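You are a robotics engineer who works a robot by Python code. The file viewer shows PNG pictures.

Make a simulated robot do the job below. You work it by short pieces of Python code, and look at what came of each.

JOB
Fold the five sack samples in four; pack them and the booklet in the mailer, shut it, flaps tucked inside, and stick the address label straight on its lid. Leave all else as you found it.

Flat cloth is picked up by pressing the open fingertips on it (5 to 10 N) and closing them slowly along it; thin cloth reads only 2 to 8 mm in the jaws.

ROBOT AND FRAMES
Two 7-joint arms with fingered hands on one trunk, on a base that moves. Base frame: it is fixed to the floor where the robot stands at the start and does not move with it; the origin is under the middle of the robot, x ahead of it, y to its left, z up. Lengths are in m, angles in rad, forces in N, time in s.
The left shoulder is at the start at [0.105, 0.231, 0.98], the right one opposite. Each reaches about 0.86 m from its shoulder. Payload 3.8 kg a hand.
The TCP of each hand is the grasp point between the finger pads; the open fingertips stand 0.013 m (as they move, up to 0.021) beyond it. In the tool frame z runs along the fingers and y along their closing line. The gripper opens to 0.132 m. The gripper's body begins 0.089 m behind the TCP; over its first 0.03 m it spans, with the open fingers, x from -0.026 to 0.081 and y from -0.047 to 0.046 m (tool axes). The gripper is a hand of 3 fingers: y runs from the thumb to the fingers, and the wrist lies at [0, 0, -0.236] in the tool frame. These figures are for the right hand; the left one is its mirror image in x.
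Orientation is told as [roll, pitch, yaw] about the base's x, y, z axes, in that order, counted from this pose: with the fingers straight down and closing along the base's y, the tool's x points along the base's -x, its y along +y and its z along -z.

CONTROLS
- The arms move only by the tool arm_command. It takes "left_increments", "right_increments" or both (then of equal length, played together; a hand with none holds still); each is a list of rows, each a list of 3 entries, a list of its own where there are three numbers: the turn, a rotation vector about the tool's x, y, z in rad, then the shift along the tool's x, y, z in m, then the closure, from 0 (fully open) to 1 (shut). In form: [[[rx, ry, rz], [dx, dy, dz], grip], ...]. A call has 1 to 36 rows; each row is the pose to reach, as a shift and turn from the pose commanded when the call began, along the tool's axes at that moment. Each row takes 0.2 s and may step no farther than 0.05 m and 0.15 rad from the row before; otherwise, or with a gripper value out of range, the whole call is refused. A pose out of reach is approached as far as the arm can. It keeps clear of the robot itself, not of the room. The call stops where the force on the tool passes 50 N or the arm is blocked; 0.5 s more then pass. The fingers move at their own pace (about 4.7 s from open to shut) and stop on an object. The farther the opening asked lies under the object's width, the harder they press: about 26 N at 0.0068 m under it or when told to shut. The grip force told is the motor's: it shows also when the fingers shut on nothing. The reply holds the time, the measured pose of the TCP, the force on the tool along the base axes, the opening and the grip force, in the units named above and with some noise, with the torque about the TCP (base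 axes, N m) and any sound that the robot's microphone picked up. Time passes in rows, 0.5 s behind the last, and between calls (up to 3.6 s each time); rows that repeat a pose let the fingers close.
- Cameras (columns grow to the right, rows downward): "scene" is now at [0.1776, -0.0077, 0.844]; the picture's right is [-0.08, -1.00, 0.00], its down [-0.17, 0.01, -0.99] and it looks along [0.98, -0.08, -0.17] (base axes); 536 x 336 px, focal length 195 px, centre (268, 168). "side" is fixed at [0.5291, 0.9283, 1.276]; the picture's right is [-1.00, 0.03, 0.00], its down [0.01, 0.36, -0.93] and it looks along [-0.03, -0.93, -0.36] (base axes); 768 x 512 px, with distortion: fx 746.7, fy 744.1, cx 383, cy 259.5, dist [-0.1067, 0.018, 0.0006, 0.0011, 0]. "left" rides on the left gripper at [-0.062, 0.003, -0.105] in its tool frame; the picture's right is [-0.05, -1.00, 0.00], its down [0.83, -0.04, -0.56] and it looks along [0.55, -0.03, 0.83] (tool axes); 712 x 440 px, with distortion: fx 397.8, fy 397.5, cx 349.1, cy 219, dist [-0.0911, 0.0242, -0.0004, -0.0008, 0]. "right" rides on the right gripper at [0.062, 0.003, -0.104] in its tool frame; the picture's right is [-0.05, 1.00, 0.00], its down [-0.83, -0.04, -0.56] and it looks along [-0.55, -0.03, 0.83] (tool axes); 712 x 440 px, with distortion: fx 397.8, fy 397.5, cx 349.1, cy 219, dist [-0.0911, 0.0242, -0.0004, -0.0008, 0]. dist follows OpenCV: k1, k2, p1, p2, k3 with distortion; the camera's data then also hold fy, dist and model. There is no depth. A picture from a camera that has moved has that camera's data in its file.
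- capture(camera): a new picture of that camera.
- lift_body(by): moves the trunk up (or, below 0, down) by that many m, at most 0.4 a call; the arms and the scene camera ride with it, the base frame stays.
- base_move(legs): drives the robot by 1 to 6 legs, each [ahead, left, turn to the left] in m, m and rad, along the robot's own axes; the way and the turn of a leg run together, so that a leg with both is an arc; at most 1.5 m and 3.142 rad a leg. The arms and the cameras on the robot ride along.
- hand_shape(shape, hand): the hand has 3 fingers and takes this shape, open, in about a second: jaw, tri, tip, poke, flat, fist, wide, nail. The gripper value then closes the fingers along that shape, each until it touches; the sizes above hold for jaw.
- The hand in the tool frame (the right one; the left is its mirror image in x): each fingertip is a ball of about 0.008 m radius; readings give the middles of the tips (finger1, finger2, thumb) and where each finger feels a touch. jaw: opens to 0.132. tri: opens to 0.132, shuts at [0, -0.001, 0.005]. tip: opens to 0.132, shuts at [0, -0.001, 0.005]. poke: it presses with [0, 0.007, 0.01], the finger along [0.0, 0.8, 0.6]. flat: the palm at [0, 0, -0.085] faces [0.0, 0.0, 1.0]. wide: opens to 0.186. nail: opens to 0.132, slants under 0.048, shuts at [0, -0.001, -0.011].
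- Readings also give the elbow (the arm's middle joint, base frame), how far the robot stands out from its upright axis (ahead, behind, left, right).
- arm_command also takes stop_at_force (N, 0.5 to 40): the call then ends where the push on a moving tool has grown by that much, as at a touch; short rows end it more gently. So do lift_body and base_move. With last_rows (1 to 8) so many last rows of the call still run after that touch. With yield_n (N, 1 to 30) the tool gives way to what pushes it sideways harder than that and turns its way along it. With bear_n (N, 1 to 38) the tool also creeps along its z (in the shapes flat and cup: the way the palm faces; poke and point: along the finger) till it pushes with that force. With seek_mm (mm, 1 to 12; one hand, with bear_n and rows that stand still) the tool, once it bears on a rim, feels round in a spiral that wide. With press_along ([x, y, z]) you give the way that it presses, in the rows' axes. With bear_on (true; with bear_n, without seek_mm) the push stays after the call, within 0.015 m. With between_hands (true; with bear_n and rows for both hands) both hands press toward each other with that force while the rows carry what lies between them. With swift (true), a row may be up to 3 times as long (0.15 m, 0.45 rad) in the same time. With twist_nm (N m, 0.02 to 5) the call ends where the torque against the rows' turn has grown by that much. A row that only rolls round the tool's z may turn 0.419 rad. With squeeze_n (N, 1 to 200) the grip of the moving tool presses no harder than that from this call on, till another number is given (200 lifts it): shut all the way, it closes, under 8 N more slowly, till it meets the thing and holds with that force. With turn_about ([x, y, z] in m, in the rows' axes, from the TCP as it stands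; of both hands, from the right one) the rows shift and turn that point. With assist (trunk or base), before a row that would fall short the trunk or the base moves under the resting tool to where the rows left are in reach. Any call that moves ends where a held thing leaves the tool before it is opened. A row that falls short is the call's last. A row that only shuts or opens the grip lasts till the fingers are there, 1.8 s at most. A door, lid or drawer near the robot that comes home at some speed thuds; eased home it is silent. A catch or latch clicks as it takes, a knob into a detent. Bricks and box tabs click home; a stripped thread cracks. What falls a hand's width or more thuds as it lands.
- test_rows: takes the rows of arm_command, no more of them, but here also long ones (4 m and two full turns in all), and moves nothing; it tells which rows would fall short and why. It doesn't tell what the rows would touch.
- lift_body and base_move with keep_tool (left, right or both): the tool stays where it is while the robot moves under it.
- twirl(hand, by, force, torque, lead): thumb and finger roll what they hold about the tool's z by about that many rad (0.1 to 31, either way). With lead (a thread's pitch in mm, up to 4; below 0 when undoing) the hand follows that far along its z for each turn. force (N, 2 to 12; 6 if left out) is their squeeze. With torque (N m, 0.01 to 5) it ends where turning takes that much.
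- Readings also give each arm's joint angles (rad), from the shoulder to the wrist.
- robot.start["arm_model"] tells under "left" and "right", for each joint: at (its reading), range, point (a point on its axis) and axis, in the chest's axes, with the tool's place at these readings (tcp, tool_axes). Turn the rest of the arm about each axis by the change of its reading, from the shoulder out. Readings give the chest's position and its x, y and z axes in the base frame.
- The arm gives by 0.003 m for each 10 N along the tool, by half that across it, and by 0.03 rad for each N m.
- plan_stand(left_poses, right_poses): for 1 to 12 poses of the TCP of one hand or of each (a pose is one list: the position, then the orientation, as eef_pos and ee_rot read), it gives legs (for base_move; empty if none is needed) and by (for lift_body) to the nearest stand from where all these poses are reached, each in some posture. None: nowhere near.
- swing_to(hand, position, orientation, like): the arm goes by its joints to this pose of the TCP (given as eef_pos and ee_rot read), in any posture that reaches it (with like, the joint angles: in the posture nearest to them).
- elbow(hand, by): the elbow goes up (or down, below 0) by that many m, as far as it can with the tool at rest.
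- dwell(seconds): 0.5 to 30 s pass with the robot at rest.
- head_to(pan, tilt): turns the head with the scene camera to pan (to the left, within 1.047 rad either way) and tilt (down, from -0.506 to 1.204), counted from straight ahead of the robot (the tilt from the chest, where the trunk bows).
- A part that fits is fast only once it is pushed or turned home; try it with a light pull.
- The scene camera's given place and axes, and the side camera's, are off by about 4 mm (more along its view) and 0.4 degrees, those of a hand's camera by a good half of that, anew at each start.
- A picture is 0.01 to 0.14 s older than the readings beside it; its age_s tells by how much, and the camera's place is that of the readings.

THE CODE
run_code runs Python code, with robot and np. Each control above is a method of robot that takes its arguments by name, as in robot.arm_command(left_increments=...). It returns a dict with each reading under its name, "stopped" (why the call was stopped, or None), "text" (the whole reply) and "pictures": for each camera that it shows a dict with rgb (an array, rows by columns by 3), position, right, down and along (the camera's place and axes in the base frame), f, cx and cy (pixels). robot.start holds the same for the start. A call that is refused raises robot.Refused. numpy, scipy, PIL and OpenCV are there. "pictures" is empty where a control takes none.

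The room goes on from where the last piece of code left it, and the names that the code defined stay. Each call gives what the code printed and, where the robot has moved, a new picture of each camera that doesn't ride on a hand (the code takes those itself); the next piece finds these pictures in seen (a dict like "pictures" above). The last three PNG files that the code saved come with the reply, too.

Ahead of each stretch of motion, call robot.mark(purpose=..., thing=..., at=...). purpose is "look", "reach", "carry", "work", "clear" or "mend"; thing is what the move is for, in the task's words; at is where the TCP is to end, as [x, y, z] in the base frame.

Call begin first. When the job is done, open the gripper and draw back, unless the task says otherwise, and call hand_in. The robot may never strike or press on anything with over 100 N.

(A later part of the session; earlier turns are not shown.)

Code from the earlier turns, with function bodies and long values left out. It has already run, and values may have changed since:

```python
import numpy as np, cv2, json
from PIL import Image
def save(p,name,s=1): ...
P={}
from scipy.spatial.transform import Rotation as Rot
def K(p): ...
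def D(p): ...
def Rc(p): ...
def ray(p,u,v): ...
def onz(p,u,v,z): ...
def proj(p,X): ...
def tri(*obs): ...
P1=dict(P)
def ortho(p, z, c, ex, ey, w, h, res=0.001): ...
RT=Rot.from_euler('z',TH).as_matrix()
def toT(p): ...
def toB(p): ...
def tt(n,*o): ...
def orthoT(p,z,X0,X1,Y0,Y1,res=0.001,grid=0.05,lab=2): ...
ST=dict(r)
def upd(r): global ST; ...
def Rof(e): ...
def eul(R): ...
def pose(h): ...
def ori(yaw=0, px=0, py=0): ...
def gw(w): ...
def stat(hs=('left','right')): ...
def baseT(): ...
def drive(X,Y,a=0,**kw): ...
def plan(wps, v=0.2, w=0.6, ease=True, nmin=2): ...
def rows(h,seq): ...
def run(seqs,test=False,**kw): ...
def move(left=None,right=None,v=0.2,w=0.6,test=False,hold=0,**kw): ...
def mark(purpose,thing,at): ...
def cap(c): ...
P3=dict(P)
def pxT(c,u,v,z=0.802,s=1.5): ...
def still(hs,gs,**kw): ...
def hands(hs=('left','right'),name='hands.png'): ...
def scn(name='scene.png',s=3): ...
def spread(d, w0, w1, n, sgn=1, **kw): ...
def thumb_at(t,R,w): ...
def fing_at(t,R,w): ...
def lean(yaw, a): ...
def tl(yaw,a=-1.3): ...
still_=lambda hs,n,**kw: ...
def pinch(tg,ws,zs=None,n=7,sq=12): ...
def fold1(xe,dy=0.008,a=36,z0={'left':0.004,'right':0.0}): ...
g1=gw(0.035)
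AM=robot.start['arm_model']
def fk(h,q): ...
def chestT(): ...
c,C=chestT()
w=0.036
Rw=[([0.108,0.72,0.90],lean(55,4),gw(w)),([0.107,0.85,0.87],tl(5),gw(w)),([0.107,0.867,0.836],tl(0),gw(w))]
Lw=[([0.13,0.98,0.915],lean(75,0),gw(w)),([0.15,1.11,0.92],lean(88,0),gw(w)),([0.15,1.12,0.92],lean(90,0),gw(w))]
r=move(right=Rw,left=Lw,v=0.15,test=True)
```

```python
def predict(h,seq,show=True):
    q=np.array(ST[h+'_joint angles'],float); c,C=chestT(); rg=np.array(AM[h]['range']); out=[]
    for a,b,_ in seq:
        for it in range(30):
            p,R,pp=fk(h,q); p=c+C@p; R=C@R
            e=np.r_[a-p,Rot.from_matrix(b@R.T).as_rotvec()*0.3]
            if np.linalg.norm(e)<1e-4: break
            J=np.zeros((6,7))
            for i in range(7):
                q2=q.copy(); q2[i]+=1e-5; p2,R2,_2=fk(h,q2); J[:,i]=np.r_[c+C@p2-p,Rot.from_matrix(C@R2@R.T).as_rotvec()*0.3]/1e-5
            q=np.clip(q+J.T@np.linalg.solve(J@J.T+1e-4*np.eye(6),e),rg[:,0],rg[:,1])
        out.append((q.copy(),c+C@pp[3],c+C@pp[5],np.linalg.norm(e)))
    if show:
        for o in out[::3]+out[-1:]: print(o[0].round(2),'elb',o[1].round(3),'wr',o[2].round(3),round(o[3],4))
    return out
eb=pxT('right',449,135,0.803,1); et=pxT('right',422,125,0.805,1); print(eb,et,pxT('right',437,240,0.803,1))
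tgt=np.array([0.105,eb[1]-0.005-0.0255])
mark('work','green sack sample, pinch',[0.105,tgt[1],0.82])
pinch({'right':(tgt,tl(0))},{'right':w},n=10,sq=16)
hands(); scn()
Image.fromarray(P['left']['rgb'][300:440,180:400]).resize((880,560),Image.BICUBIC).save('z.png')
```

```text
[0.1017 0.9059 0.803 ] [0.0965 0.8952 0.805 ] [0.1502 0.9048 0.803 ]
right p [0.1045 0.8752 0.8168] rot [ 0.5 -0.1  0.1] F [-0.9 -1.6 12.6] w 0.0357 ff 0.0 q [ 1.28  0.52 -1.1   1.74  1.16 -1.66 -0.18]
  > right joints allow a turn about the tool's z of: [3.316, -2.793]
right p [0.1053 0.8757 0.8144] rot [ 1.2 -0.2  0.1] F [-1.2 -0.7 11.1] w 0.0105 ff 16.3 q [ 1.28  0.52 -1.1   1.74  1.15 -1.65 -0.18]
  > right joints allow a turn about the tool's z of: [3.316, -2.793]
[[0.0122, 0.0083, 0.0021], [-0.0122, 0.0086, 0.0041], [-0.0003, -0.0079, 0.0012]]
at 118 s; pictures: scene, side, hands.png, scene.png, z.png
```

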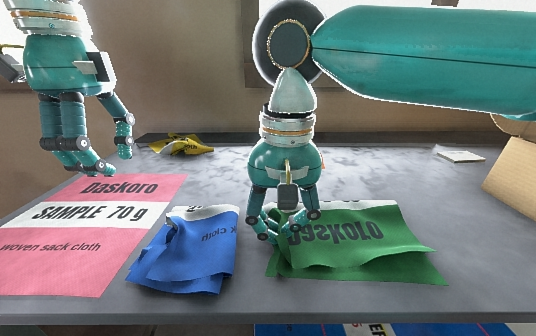

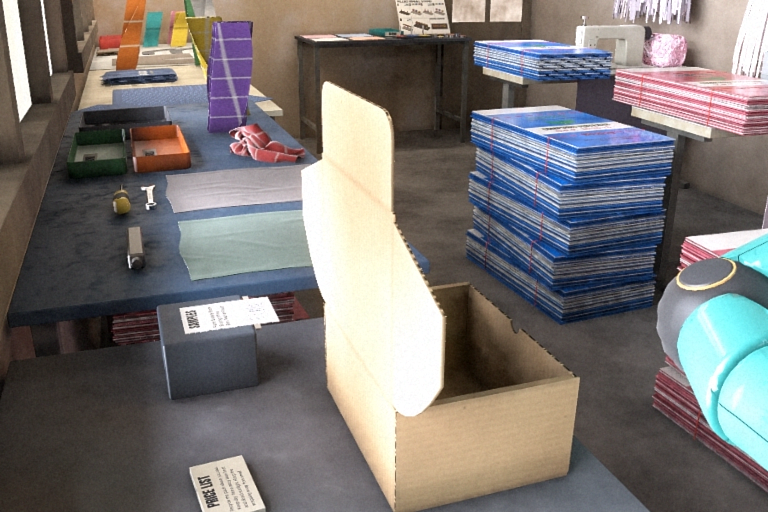

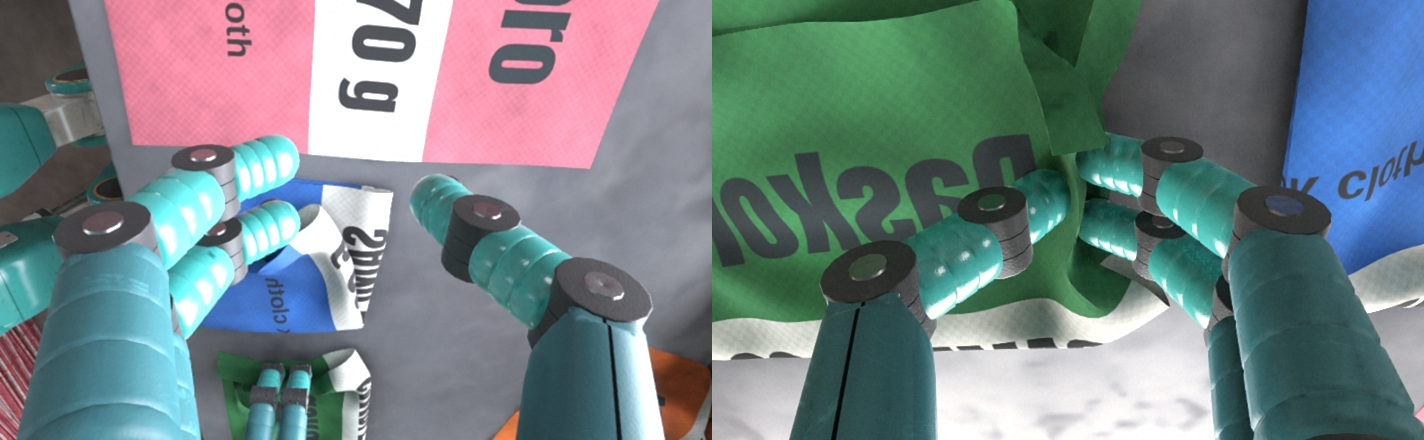

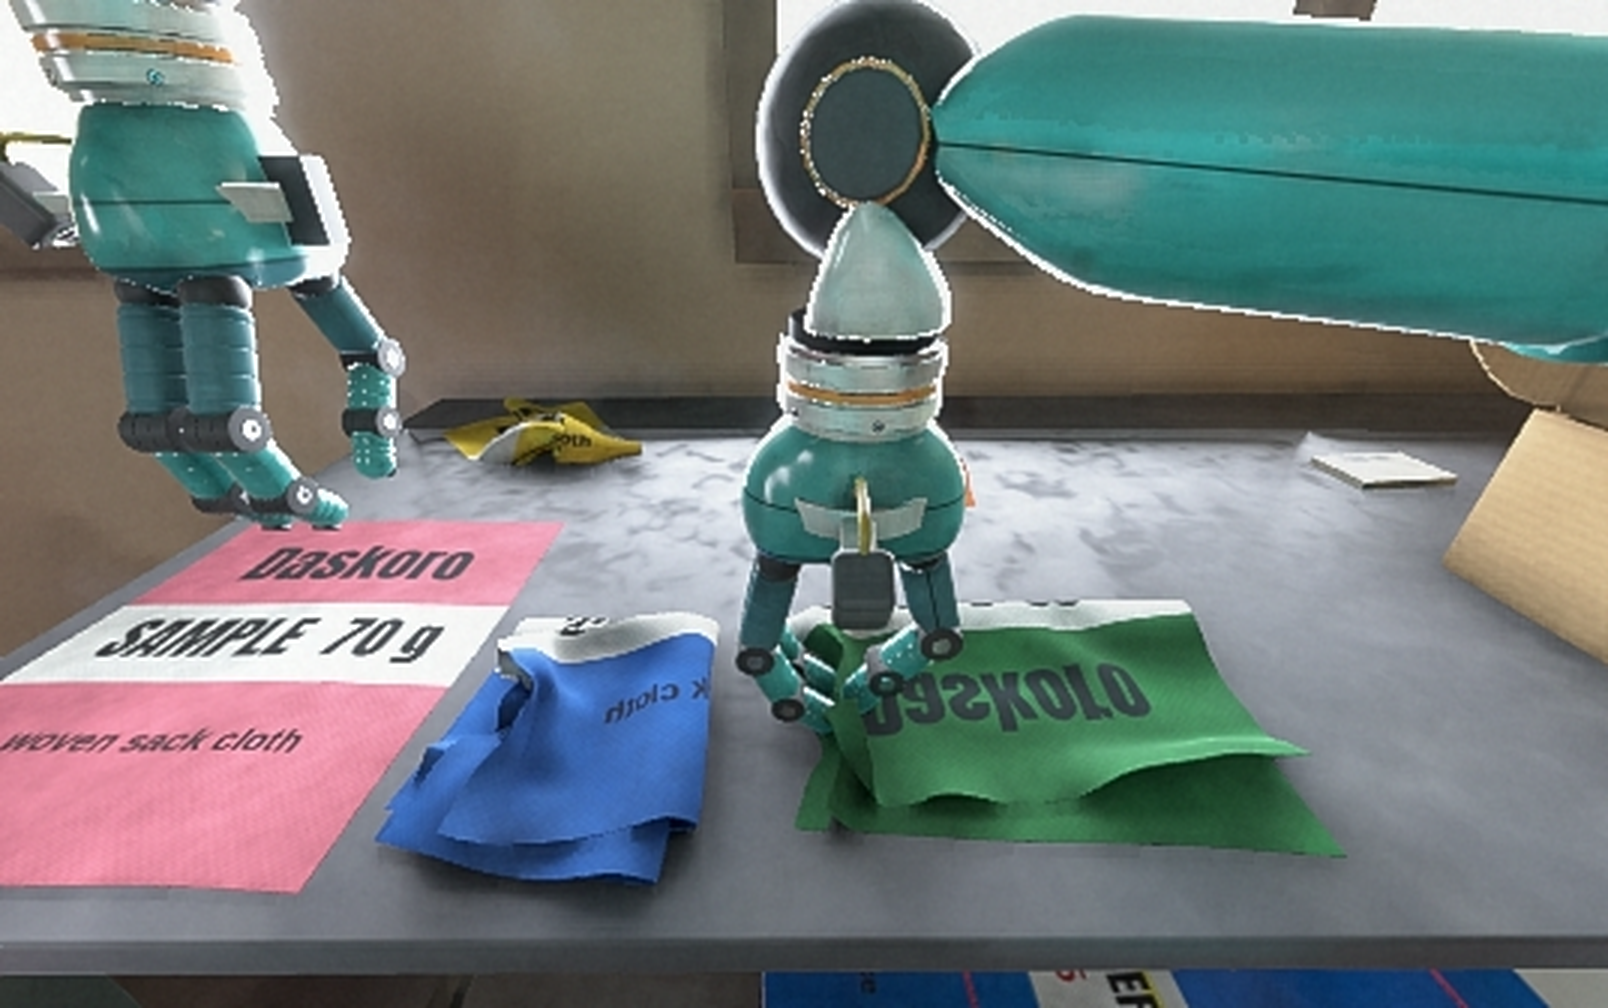

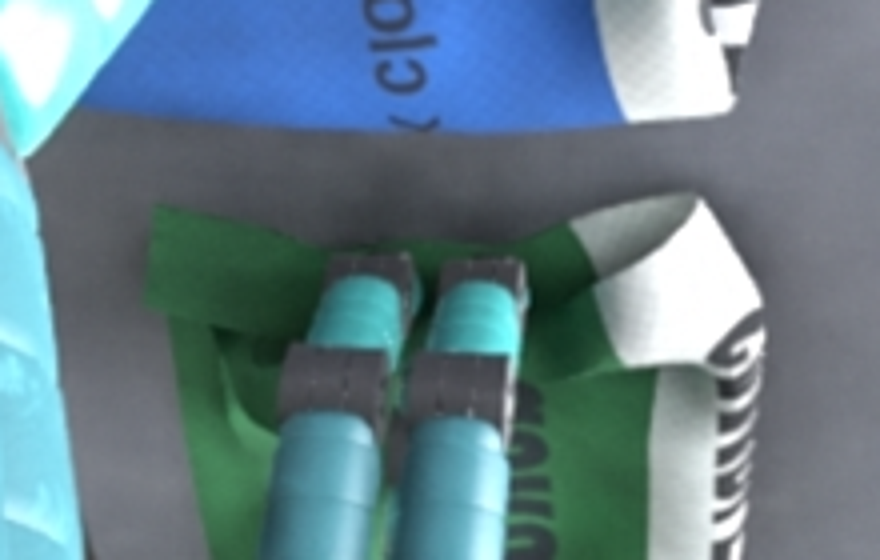

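```python
c1=pxT('scene',1347,857,0.803,3); c2=pxT('scene',1188,601,0.815,3); print(c1,c2)
p,R=pose('right')
ye=c1[1]+0.004+0.045
Lf=p[1]-ye
pth=[(0.08,0.848,5),(0.36,0.888,18),(0.72,0.886,34),(1.0,0.853,45)]
Rw=[([p[0]+0.0*f,p[1]-f*Lf,z],lean(0,-a),1) for f,z,a in pth]
sq=plan({'right':Rw},0.08)
o=predict('right',sq['right'])
r=move(right=Rw,v=0.08,test=True)
```

```text
[0.0287 0.6737 0.803 ] [0.1763 0.6554 0.815 ]
[ 1.28  0.54 -1.08  1.76  1.17 -1.65 -0.18] elb [0.024 0.579 1.036] wr [0.105 0.866 1.059] 0.0
[ 1.24  0.67 -0.96  1.9   1.26 -1.62 -0.22] elb [0.014 0.534 1.047] wr [0.105 0.815 1.098] 0.0
[ 1.1   0.86 -0.8   2.01  1.38 -1.49 -0.35] elb [-0.023  0.47   1.046] wr [0.105 0.733 1.11 ] 0.0
[ 0.86  1.03 -0.62  2.01  1.56 -1.28 -0.64] elb [-0.087  0.411  1.037] wr [0.105 0.635 1.082] 0.0
[ 0.65  1.08 -0.51  1.91  1.73 -1.16 -0.95] elb [-0.135  0.389  1.021] wr [0.105 0.566 1.032] 0.0
[ 0.62  1.07 -0.49  1.88  1.76 -1.15 -1.01] elb [-0.142  0.388  1.016] wr [0.105 0.556 1.02 ] 0.0
every row is in reach
right fingertips at the last pose, as now bent (base frame): [[0.281, 0.605, 0.853], [0.304, 0.613, 0.852], [0.297, 0.596, 0.842]]
at 118 s; pictures: scene, side
```

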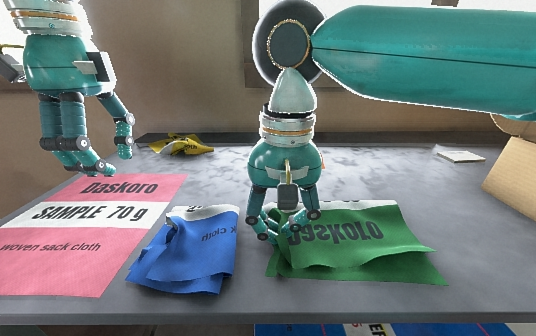

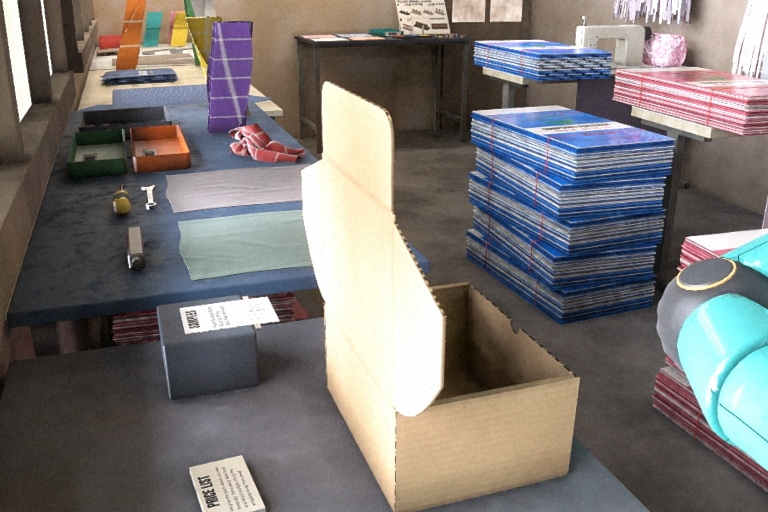

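```python
mark('work','green sack sample, second fold',Rw[-1][0])
move(right=Rw,v=0.08)
stat(['right']); print(toT(ST['right_elbow'])); hands(); scn()
```

```text
right p [0.105  0.7214 0.849 ] rot [44.7  0.   0.1] F [ 0.6  2.  -0.5] w 0.0075 ff 15.8 q [ 0.62  1.07 -0.5   1.88  1.75 -1.15 -1.01]
  > right joints allow a turn about the tool's z of: [4.189, -1.92]
[-0.1425  0.3882  1.015 ]
at 121 s; pictures: scene, side, hands.png, scene.png
```

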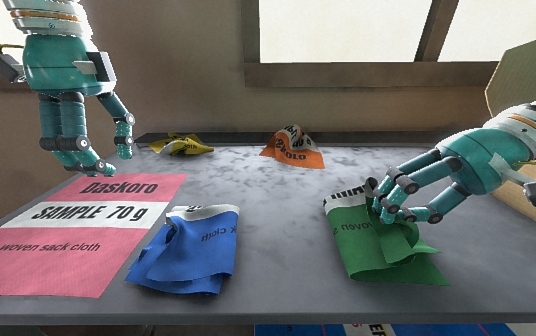

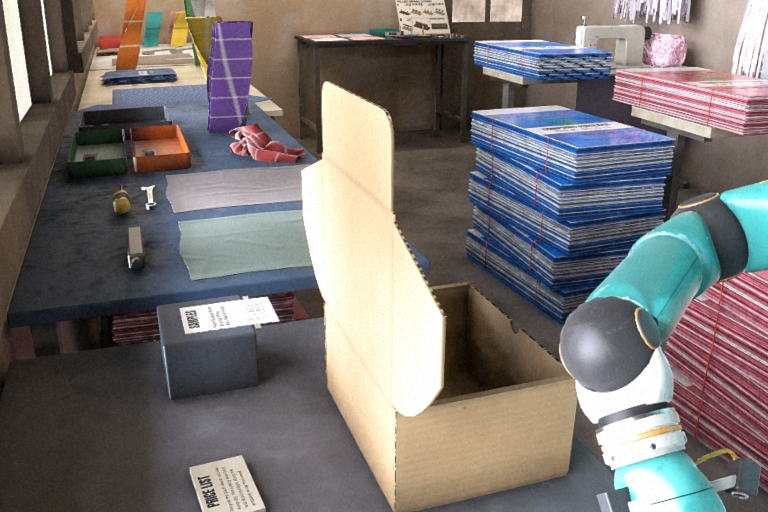

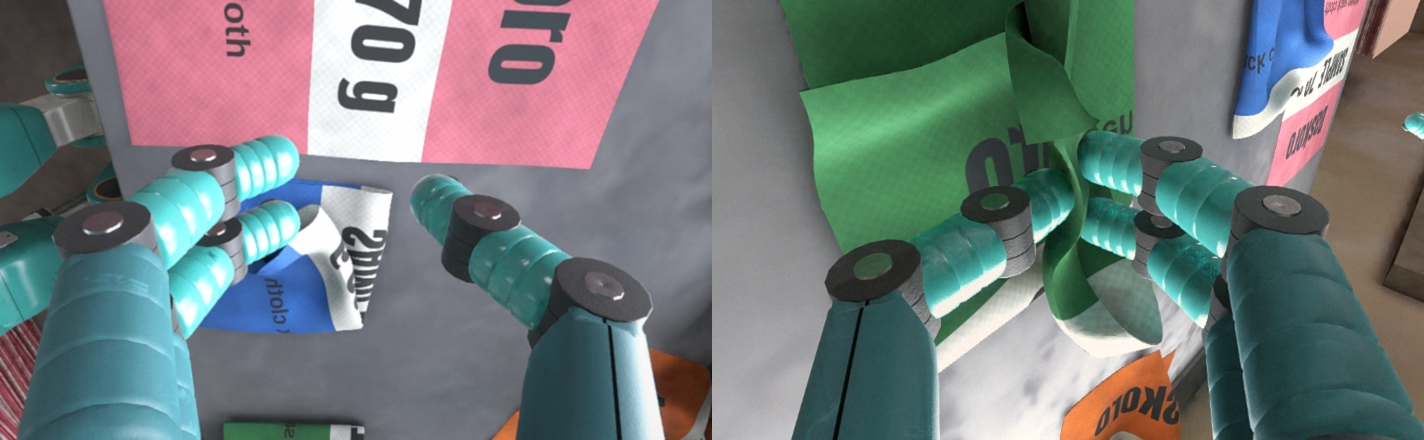

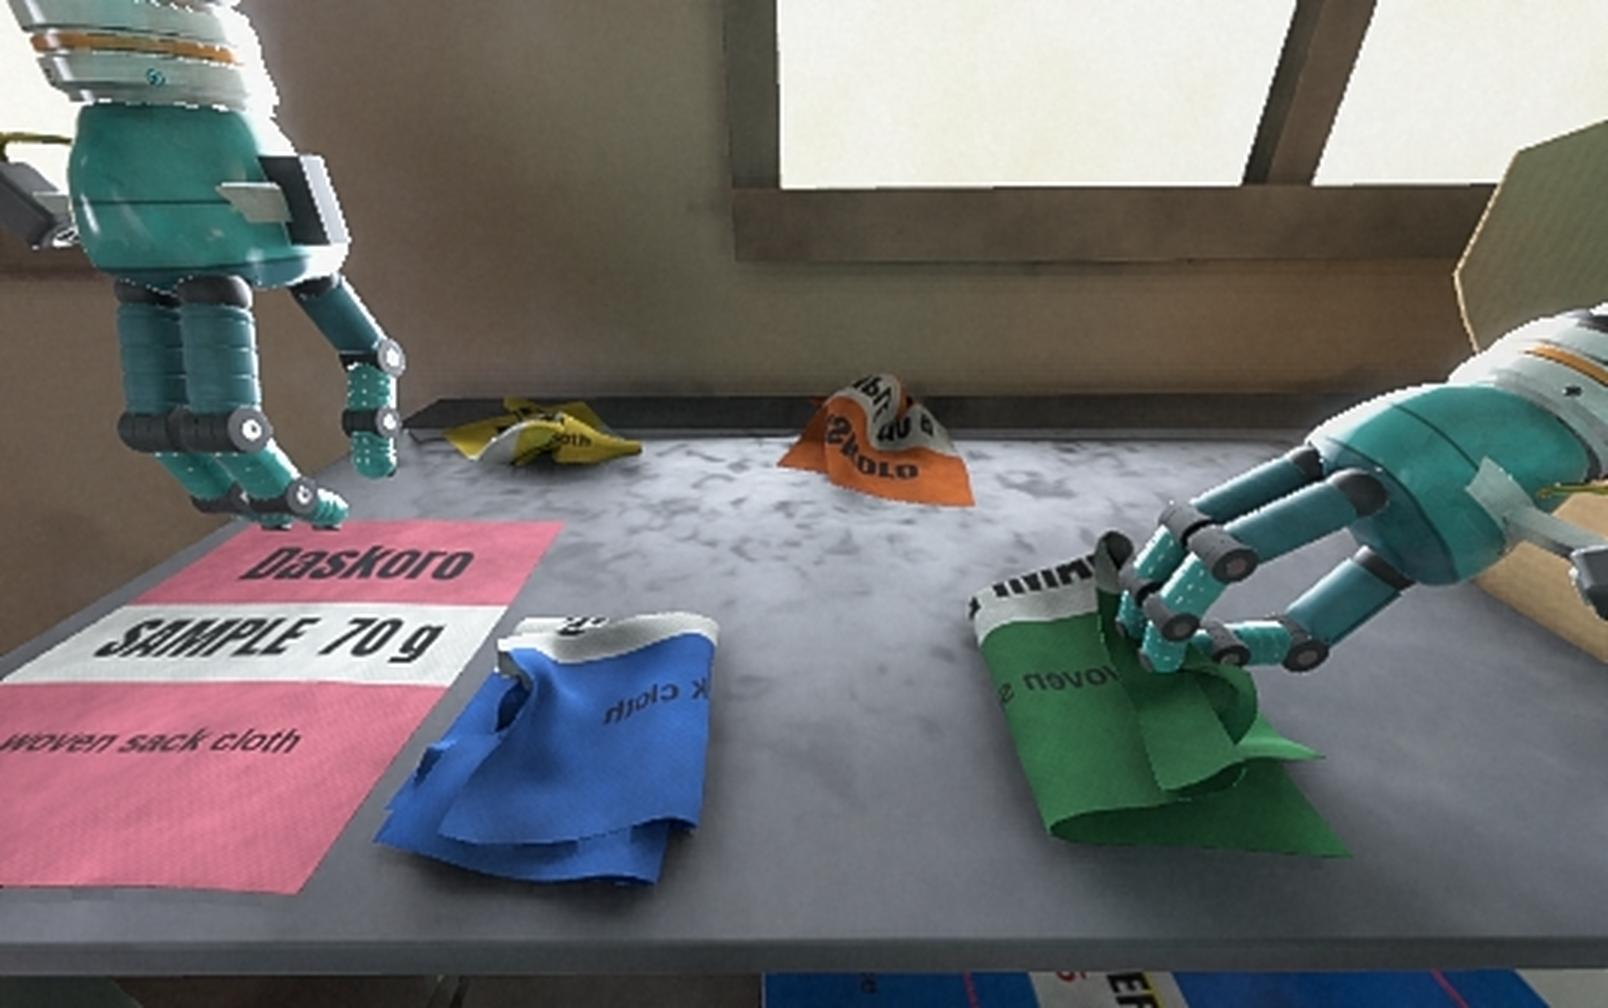

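```python
p,R=pose('right'); d=np.array([0,-1.,0])
mark('clear','green sack sample',p+d*0.06+[0,0,0.06])
g=gw(0.035)
run({'right':[(p,R,g)]*3+[(p+d*0.005*k+[0,0,0.001*k],R,g) for k in range(1,5)]})
move(right=[(p+d*0.045+[0,0,0.012],lean(0,-38),g),(p+d*0.06+[0,0,0.065],lean(10,-15),g)],v=0.08)
stat(['right']); hands(); scn()
```

```text
right p [0.1047 0.6609 0.9136] rot [14.9  0.1  9.9] F [ 0.4  0.3 -0.4] w 0.0354 ff 0.1 q [ 0.97  1.2  -0.61  2.    1.6  -1.57 -0.82]
  > right joints allow a turn about the tool's z of: [3.84, -2.094]
at 125 s; pictures: scene, side, hands.png, scene.png
```

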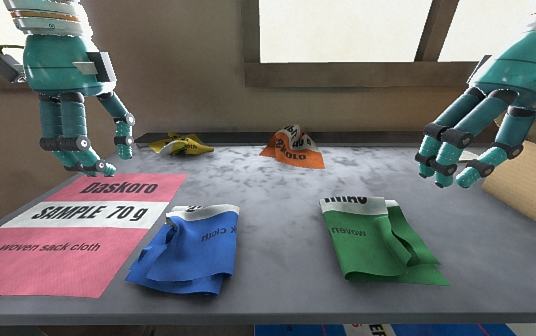

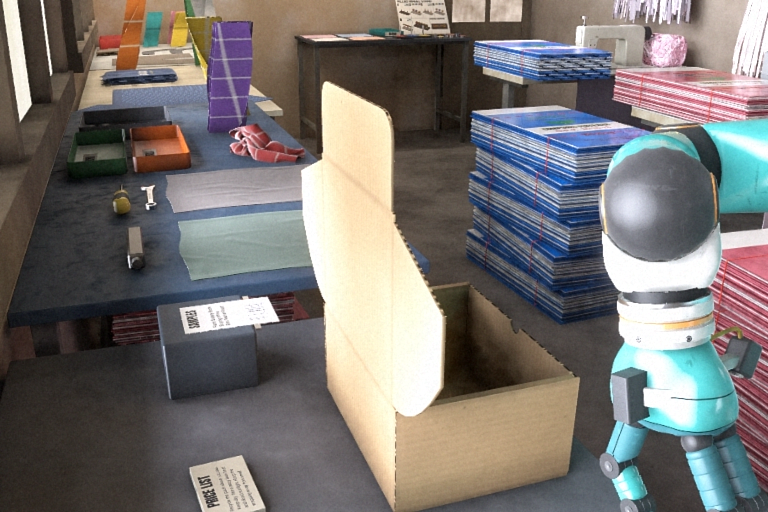

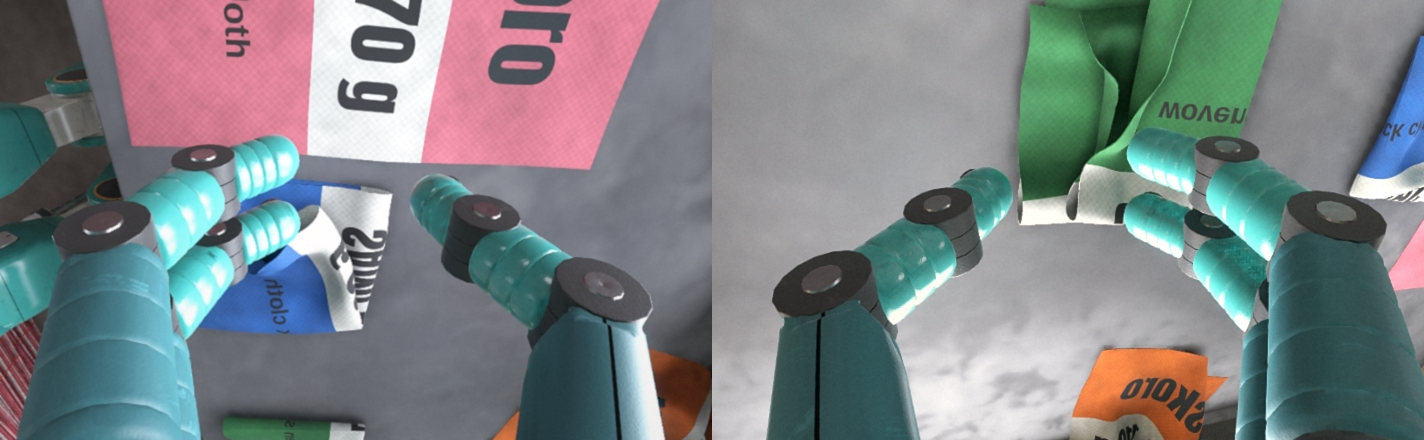

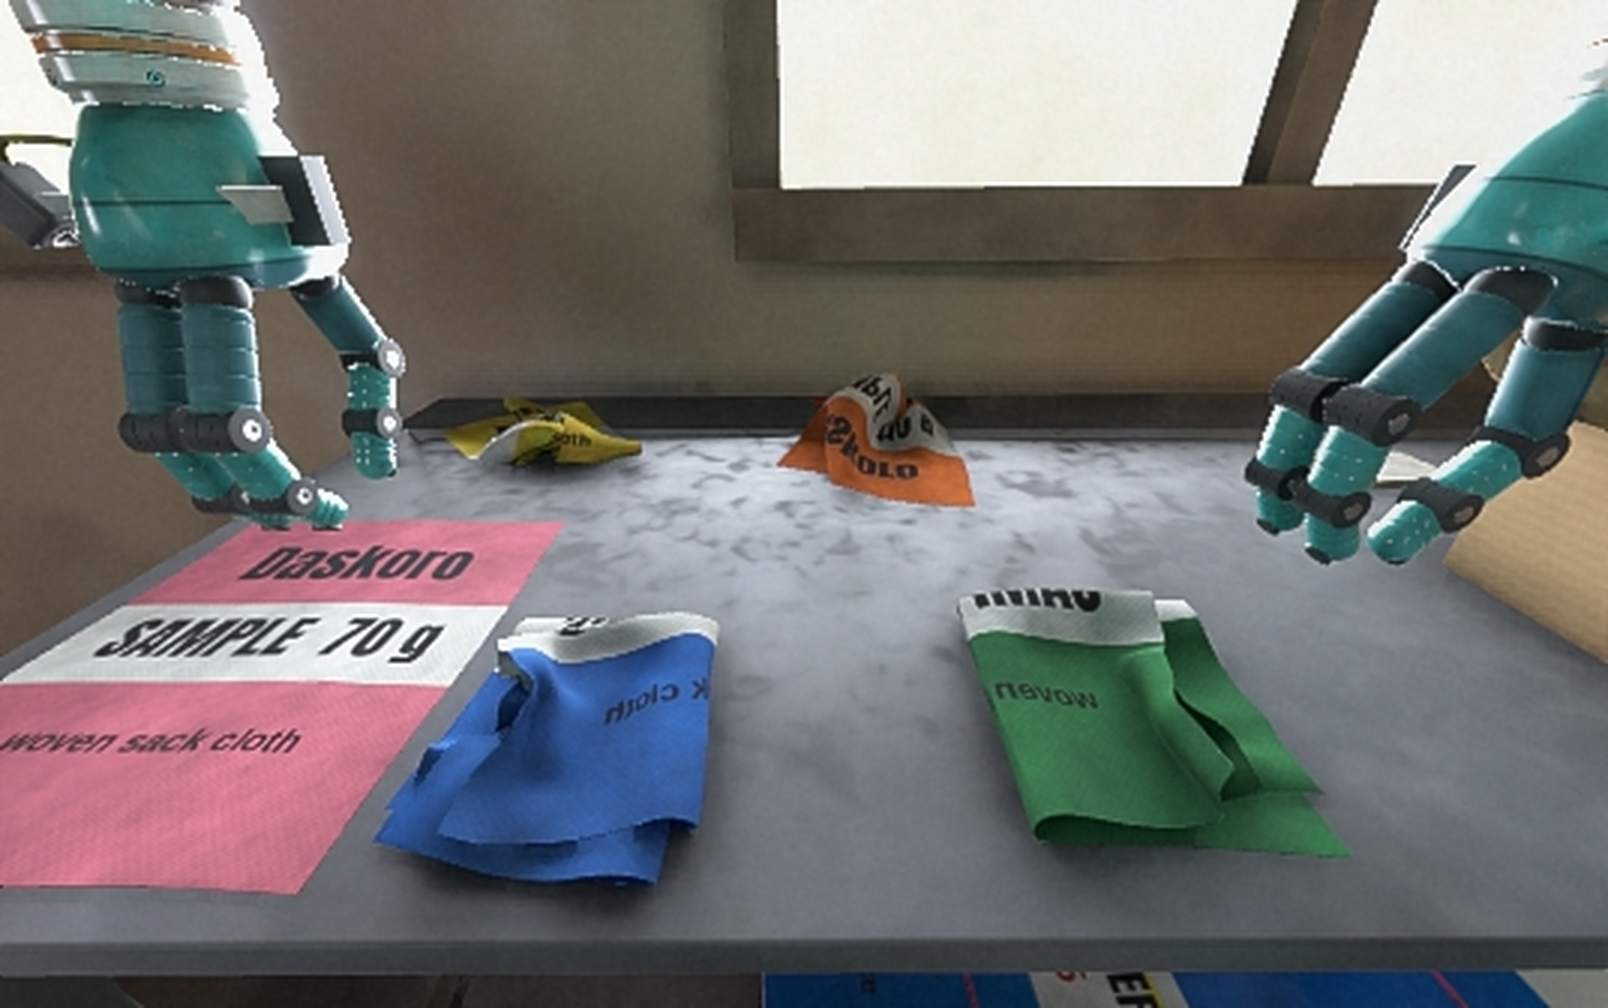

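```python
Image.fromarray(np.hstack([orthoT(P['right'],0.815,-0.0,0.22,0.62,0.83,0.0004,0.025,2),orthoT(P['scene'],0.815,0,0.22,0.62,0.83,0.0004,0.025,2),np.array(Image.fromarray(P['right']['rgb'][0:250,280:580]).resize((660,550),Image.BICUBIC))])).save('o.png')
tt('white corner',(P['scene'],1152/3,591/3),(P['right'],1070-712,221))
tt('mid',(P['scene'],1133/3,650/3),(P['right'],1087-712,163))
```

```text
white corner [0.1609 0.6931 0.8365] [0.002, 0.002]
mid [0.1378 0.7081 0.8121] [0.0007, 0.0007]
at 125 s; pictures: o.png
```

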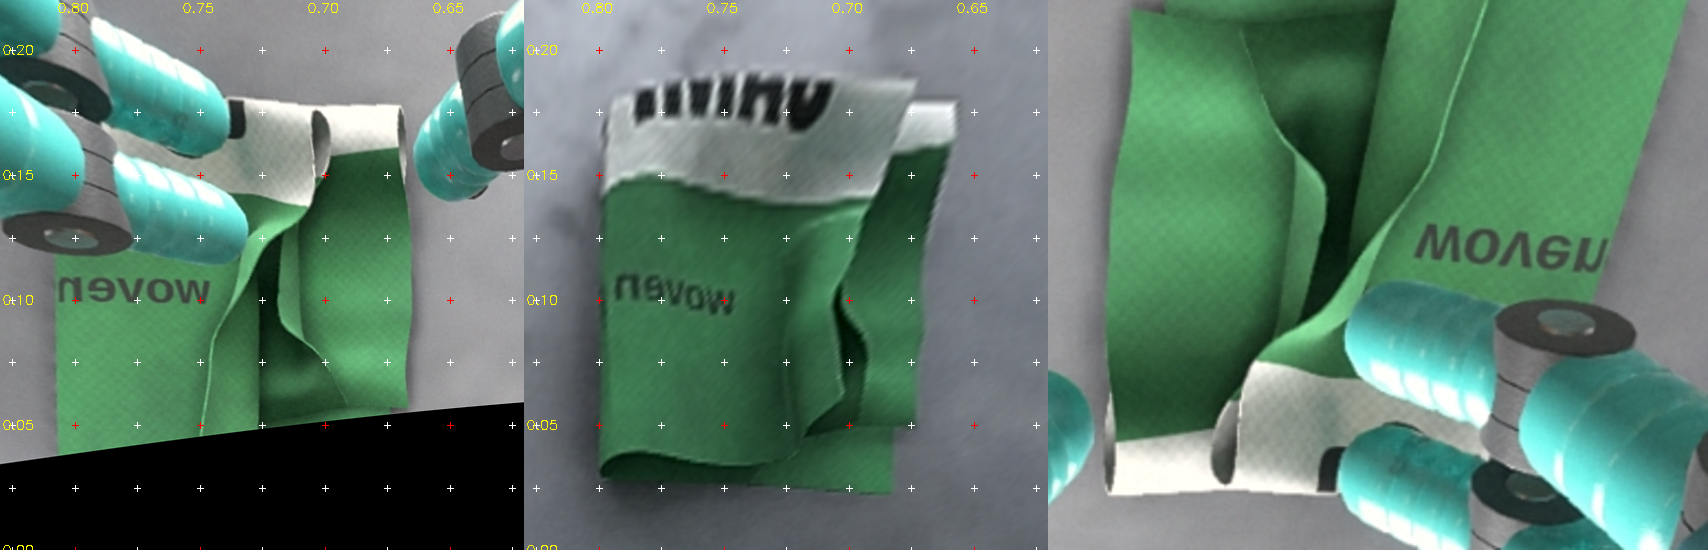

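```python
g=gw(0.04)
mark('work','green sack sample, smooth the top edge',[0.095,0.68,0.823])
Rw=[([0.10,0.73,0.90],lean(50,-5),g),([0.095,0.765,0.865],tl(88),g),([0.095,0.76,0.826],tl(90),g),([0.095,0.735,0.822],tl(90),g),([0.095,0.675,0.822],tl(90),g)]
r=move(right=Rw,v=[0.15,0.15,0.08,0.05,0.05],test=True)
if 'every row is in reach' in r['text']:
    move(right=Rw,v=[0.15,0.15,0.08,0.05,0.05])
    stat(['right']); hands(); scn()
```

```text
every row is in reach
right fingertips at the last pose, as now bent (base frame): [[0.278, 0.534, 0.818], [0.272, 0.557, 0.818], [0.325, 0.561, 0.818]]
right p [0.0955 0.6753 0.8228] rot [ 1.4  0.  89.9] F [ 0.1 -0.   0. ] w 0.0387 ff 0.1 q [ 1.07  1.07 -0.97  2.01  1.28 -1.56 -2.02]
  > right joints allow a turn about the tool's z of: [5.236, -1.047]
at 130 s; pictures: scene, side, hands.png, scene.png
```

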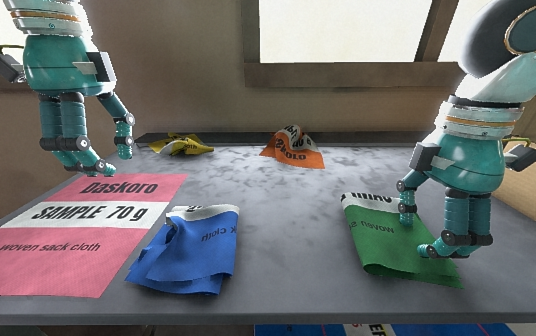

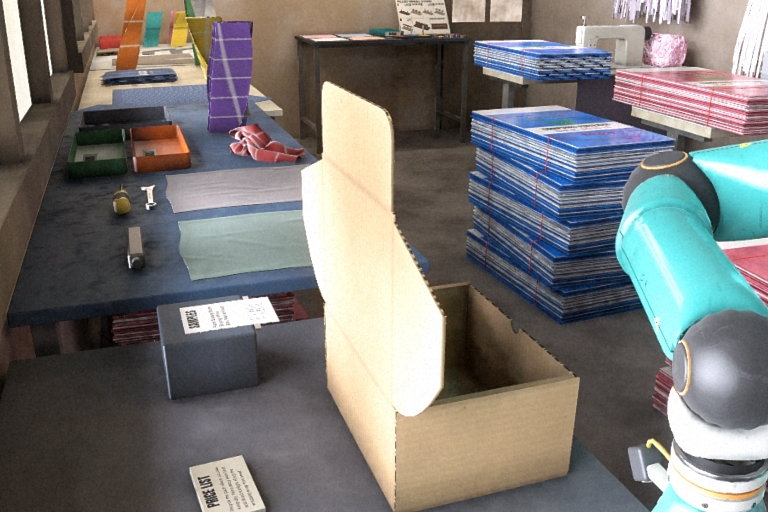

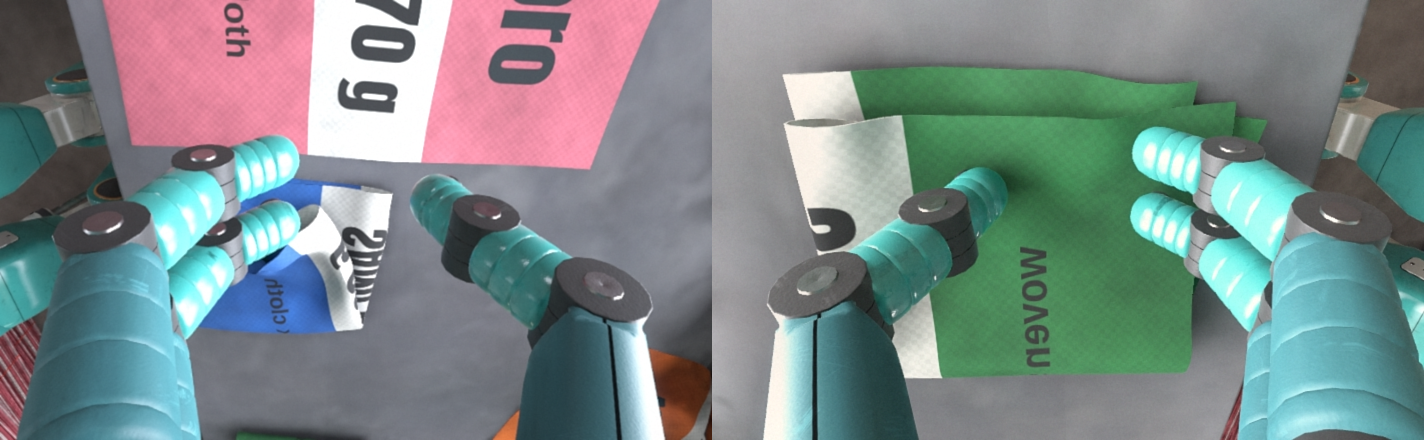

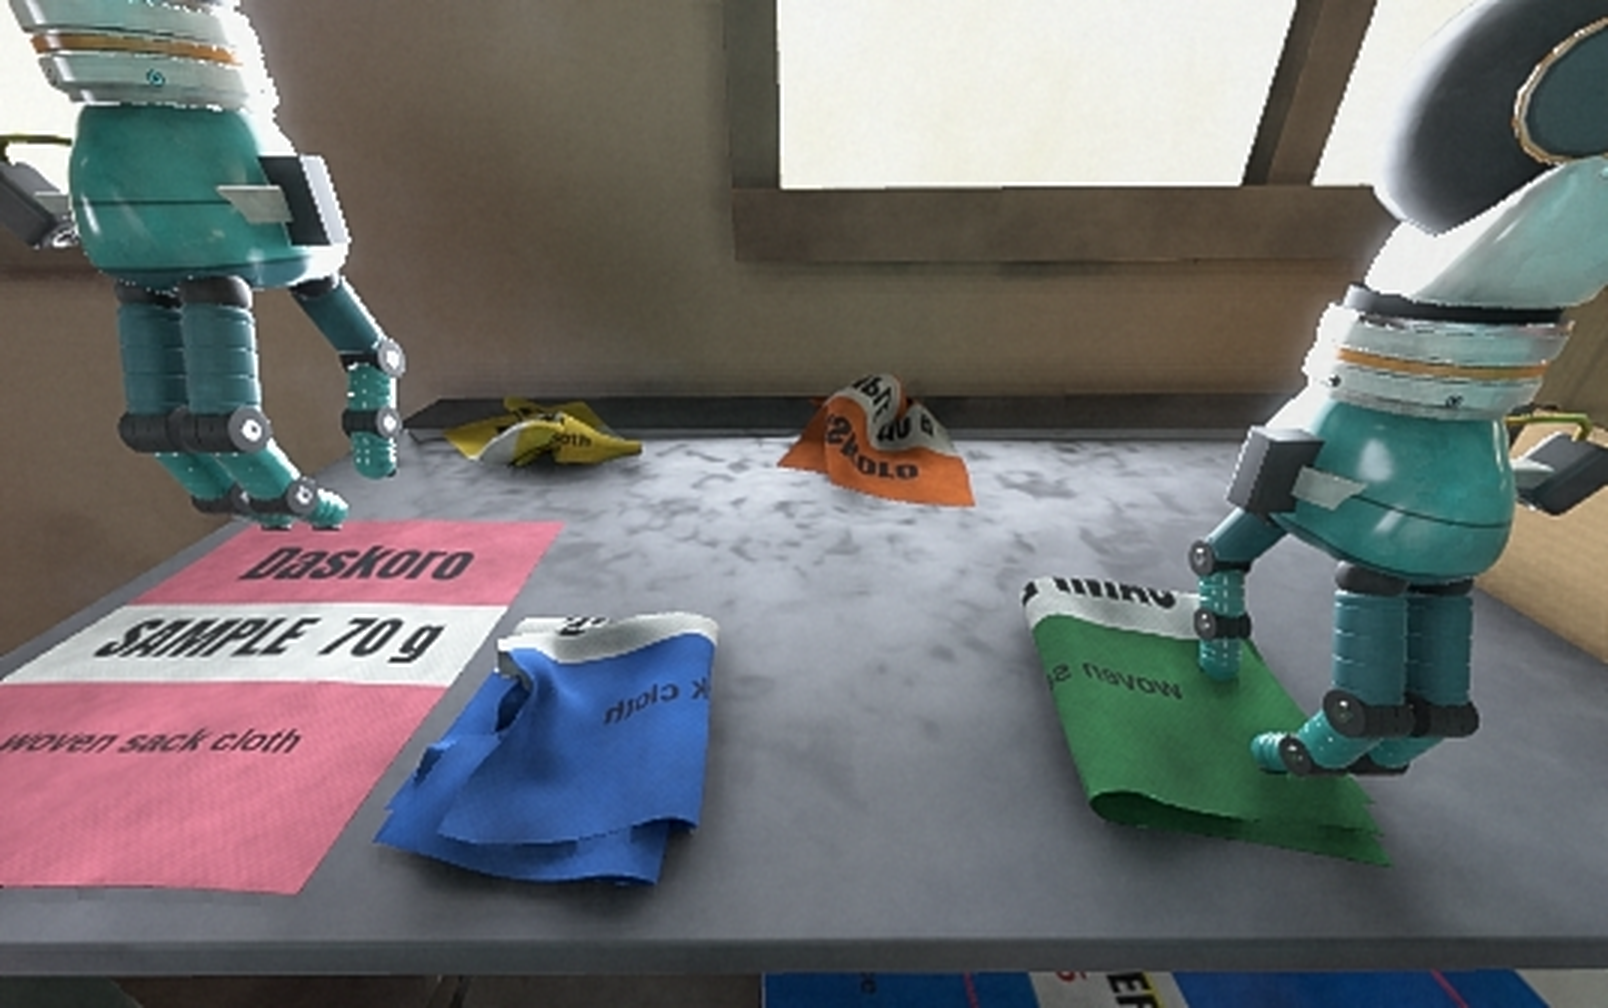

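```python
L=P3['left']
for n,u,v,z in (('pallet FR',378,165,0.14),('pallet BR',397,472,0.14),('stack bottom FR',330,197,0.14),('stack bottom BR',372,465,0.14)): print(n,pxT(L,u,v,z,1.5))
for z in (0.6,0.7,0.8,0.9): print(z,pxT(L,262,290,z,1.5),pxT(L,335,588,z,1.5))
print(ST['stands out'])
for z in (0.05,): print('feet',pxT(P1['left'],535,130,z,1.5),pxT(P1['left'],666,132,z,1.5))
```

```text
pallet FR [-0.2463  1.356   0.14  ]
pallet BR [-1.1317  1.3714  0.14  ]
stack bottom FR [-0.3193  1.4619  0.14  ]
stack bottom BR [-1.1077  1.4403  0.14  ]
0.6 [-0.2807  1.4304  0.6   ] [-0.9955  1.417   0.6   ]
0.7 [-0.2217  1.3833  0.7   ] [-0.8378  1.3717  0.7   ]
0.8 [-0.1628  1.3361  0.8   ] [-0.68    1.3264  0.8   ]
0.9 [-0.1038  1.289   0.9   ] [-0.5222  1.2811  0.9   ]
[0.52, 0.28, 0.53, 0.54]
feet [-0.2128  0.346   0.05  ] [-0.2843  0.0606  0.05  ]
at 130 s; pictures: none, as the robot has not moved
```

```python
w=0.033; g0=gw(w)
mark('reach','pink sack sample, far corners',[0.27,1.2,0.82])
move(right=[([0.096,0.675,0.85],None,None),([0.15,0.75,0.90],None,g0),([0.2,0.86,0.90],tl(85),g0)],left=[([0.16,1.115,0.92],None,None),([0.19,1.09,0.91],None,None),([0.23,1.07,0.90],tl(85),g0)],v=0.18)
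drive(-0.30,1.075,0.10)
stat(); 
scn(); hands()
Lw=[([0.25,1.30,0.87],tl(90),g0),([0.272,1.304,0.84],tl(90),g0)]
Rw=[([0.255,1.10,0.87],tl(90),g0),([0.266,1.114,0.836],tl(90),g0)]
r=move(left=Lw,right=Rw,v=0.15,test=True)
```

```text
base [-0.306   1.0871  0.104 ] None
left p [0.2087 1.323  0.8995] rot [ 1.2  0.2 91.3] F [ 0.2  0.  -0.4] w 0.0324 ff 0.0 q [ 1.78  0.94 -1.63  1.48 -1.37  1.3   0.78]
right p [0.2012 1.1118 0.8997] rot [ 1.2  0.1 91.4] F [-0.4  0.2  0.1] w 0.0327 ff 0.0 q [ 1.49  0.52 -1.02  1.41  1.32 -1.72 -1.92]
every row is in reach
left fingertips at the last pose, as now bent (base frame): [[0.26, 1.209, 0.836], [0.267, 1.186, 0.836], [0.311, 1.212, 0.836]]
right fingertips at the last pose, as now bent (base frame): [[0.315, 1.002, 0.831], [0.308, 1.025, 0.831], [0.36, 1.028, 0.831]]
at 135 s; pictures: scene, side, scene.png, hands.png
```

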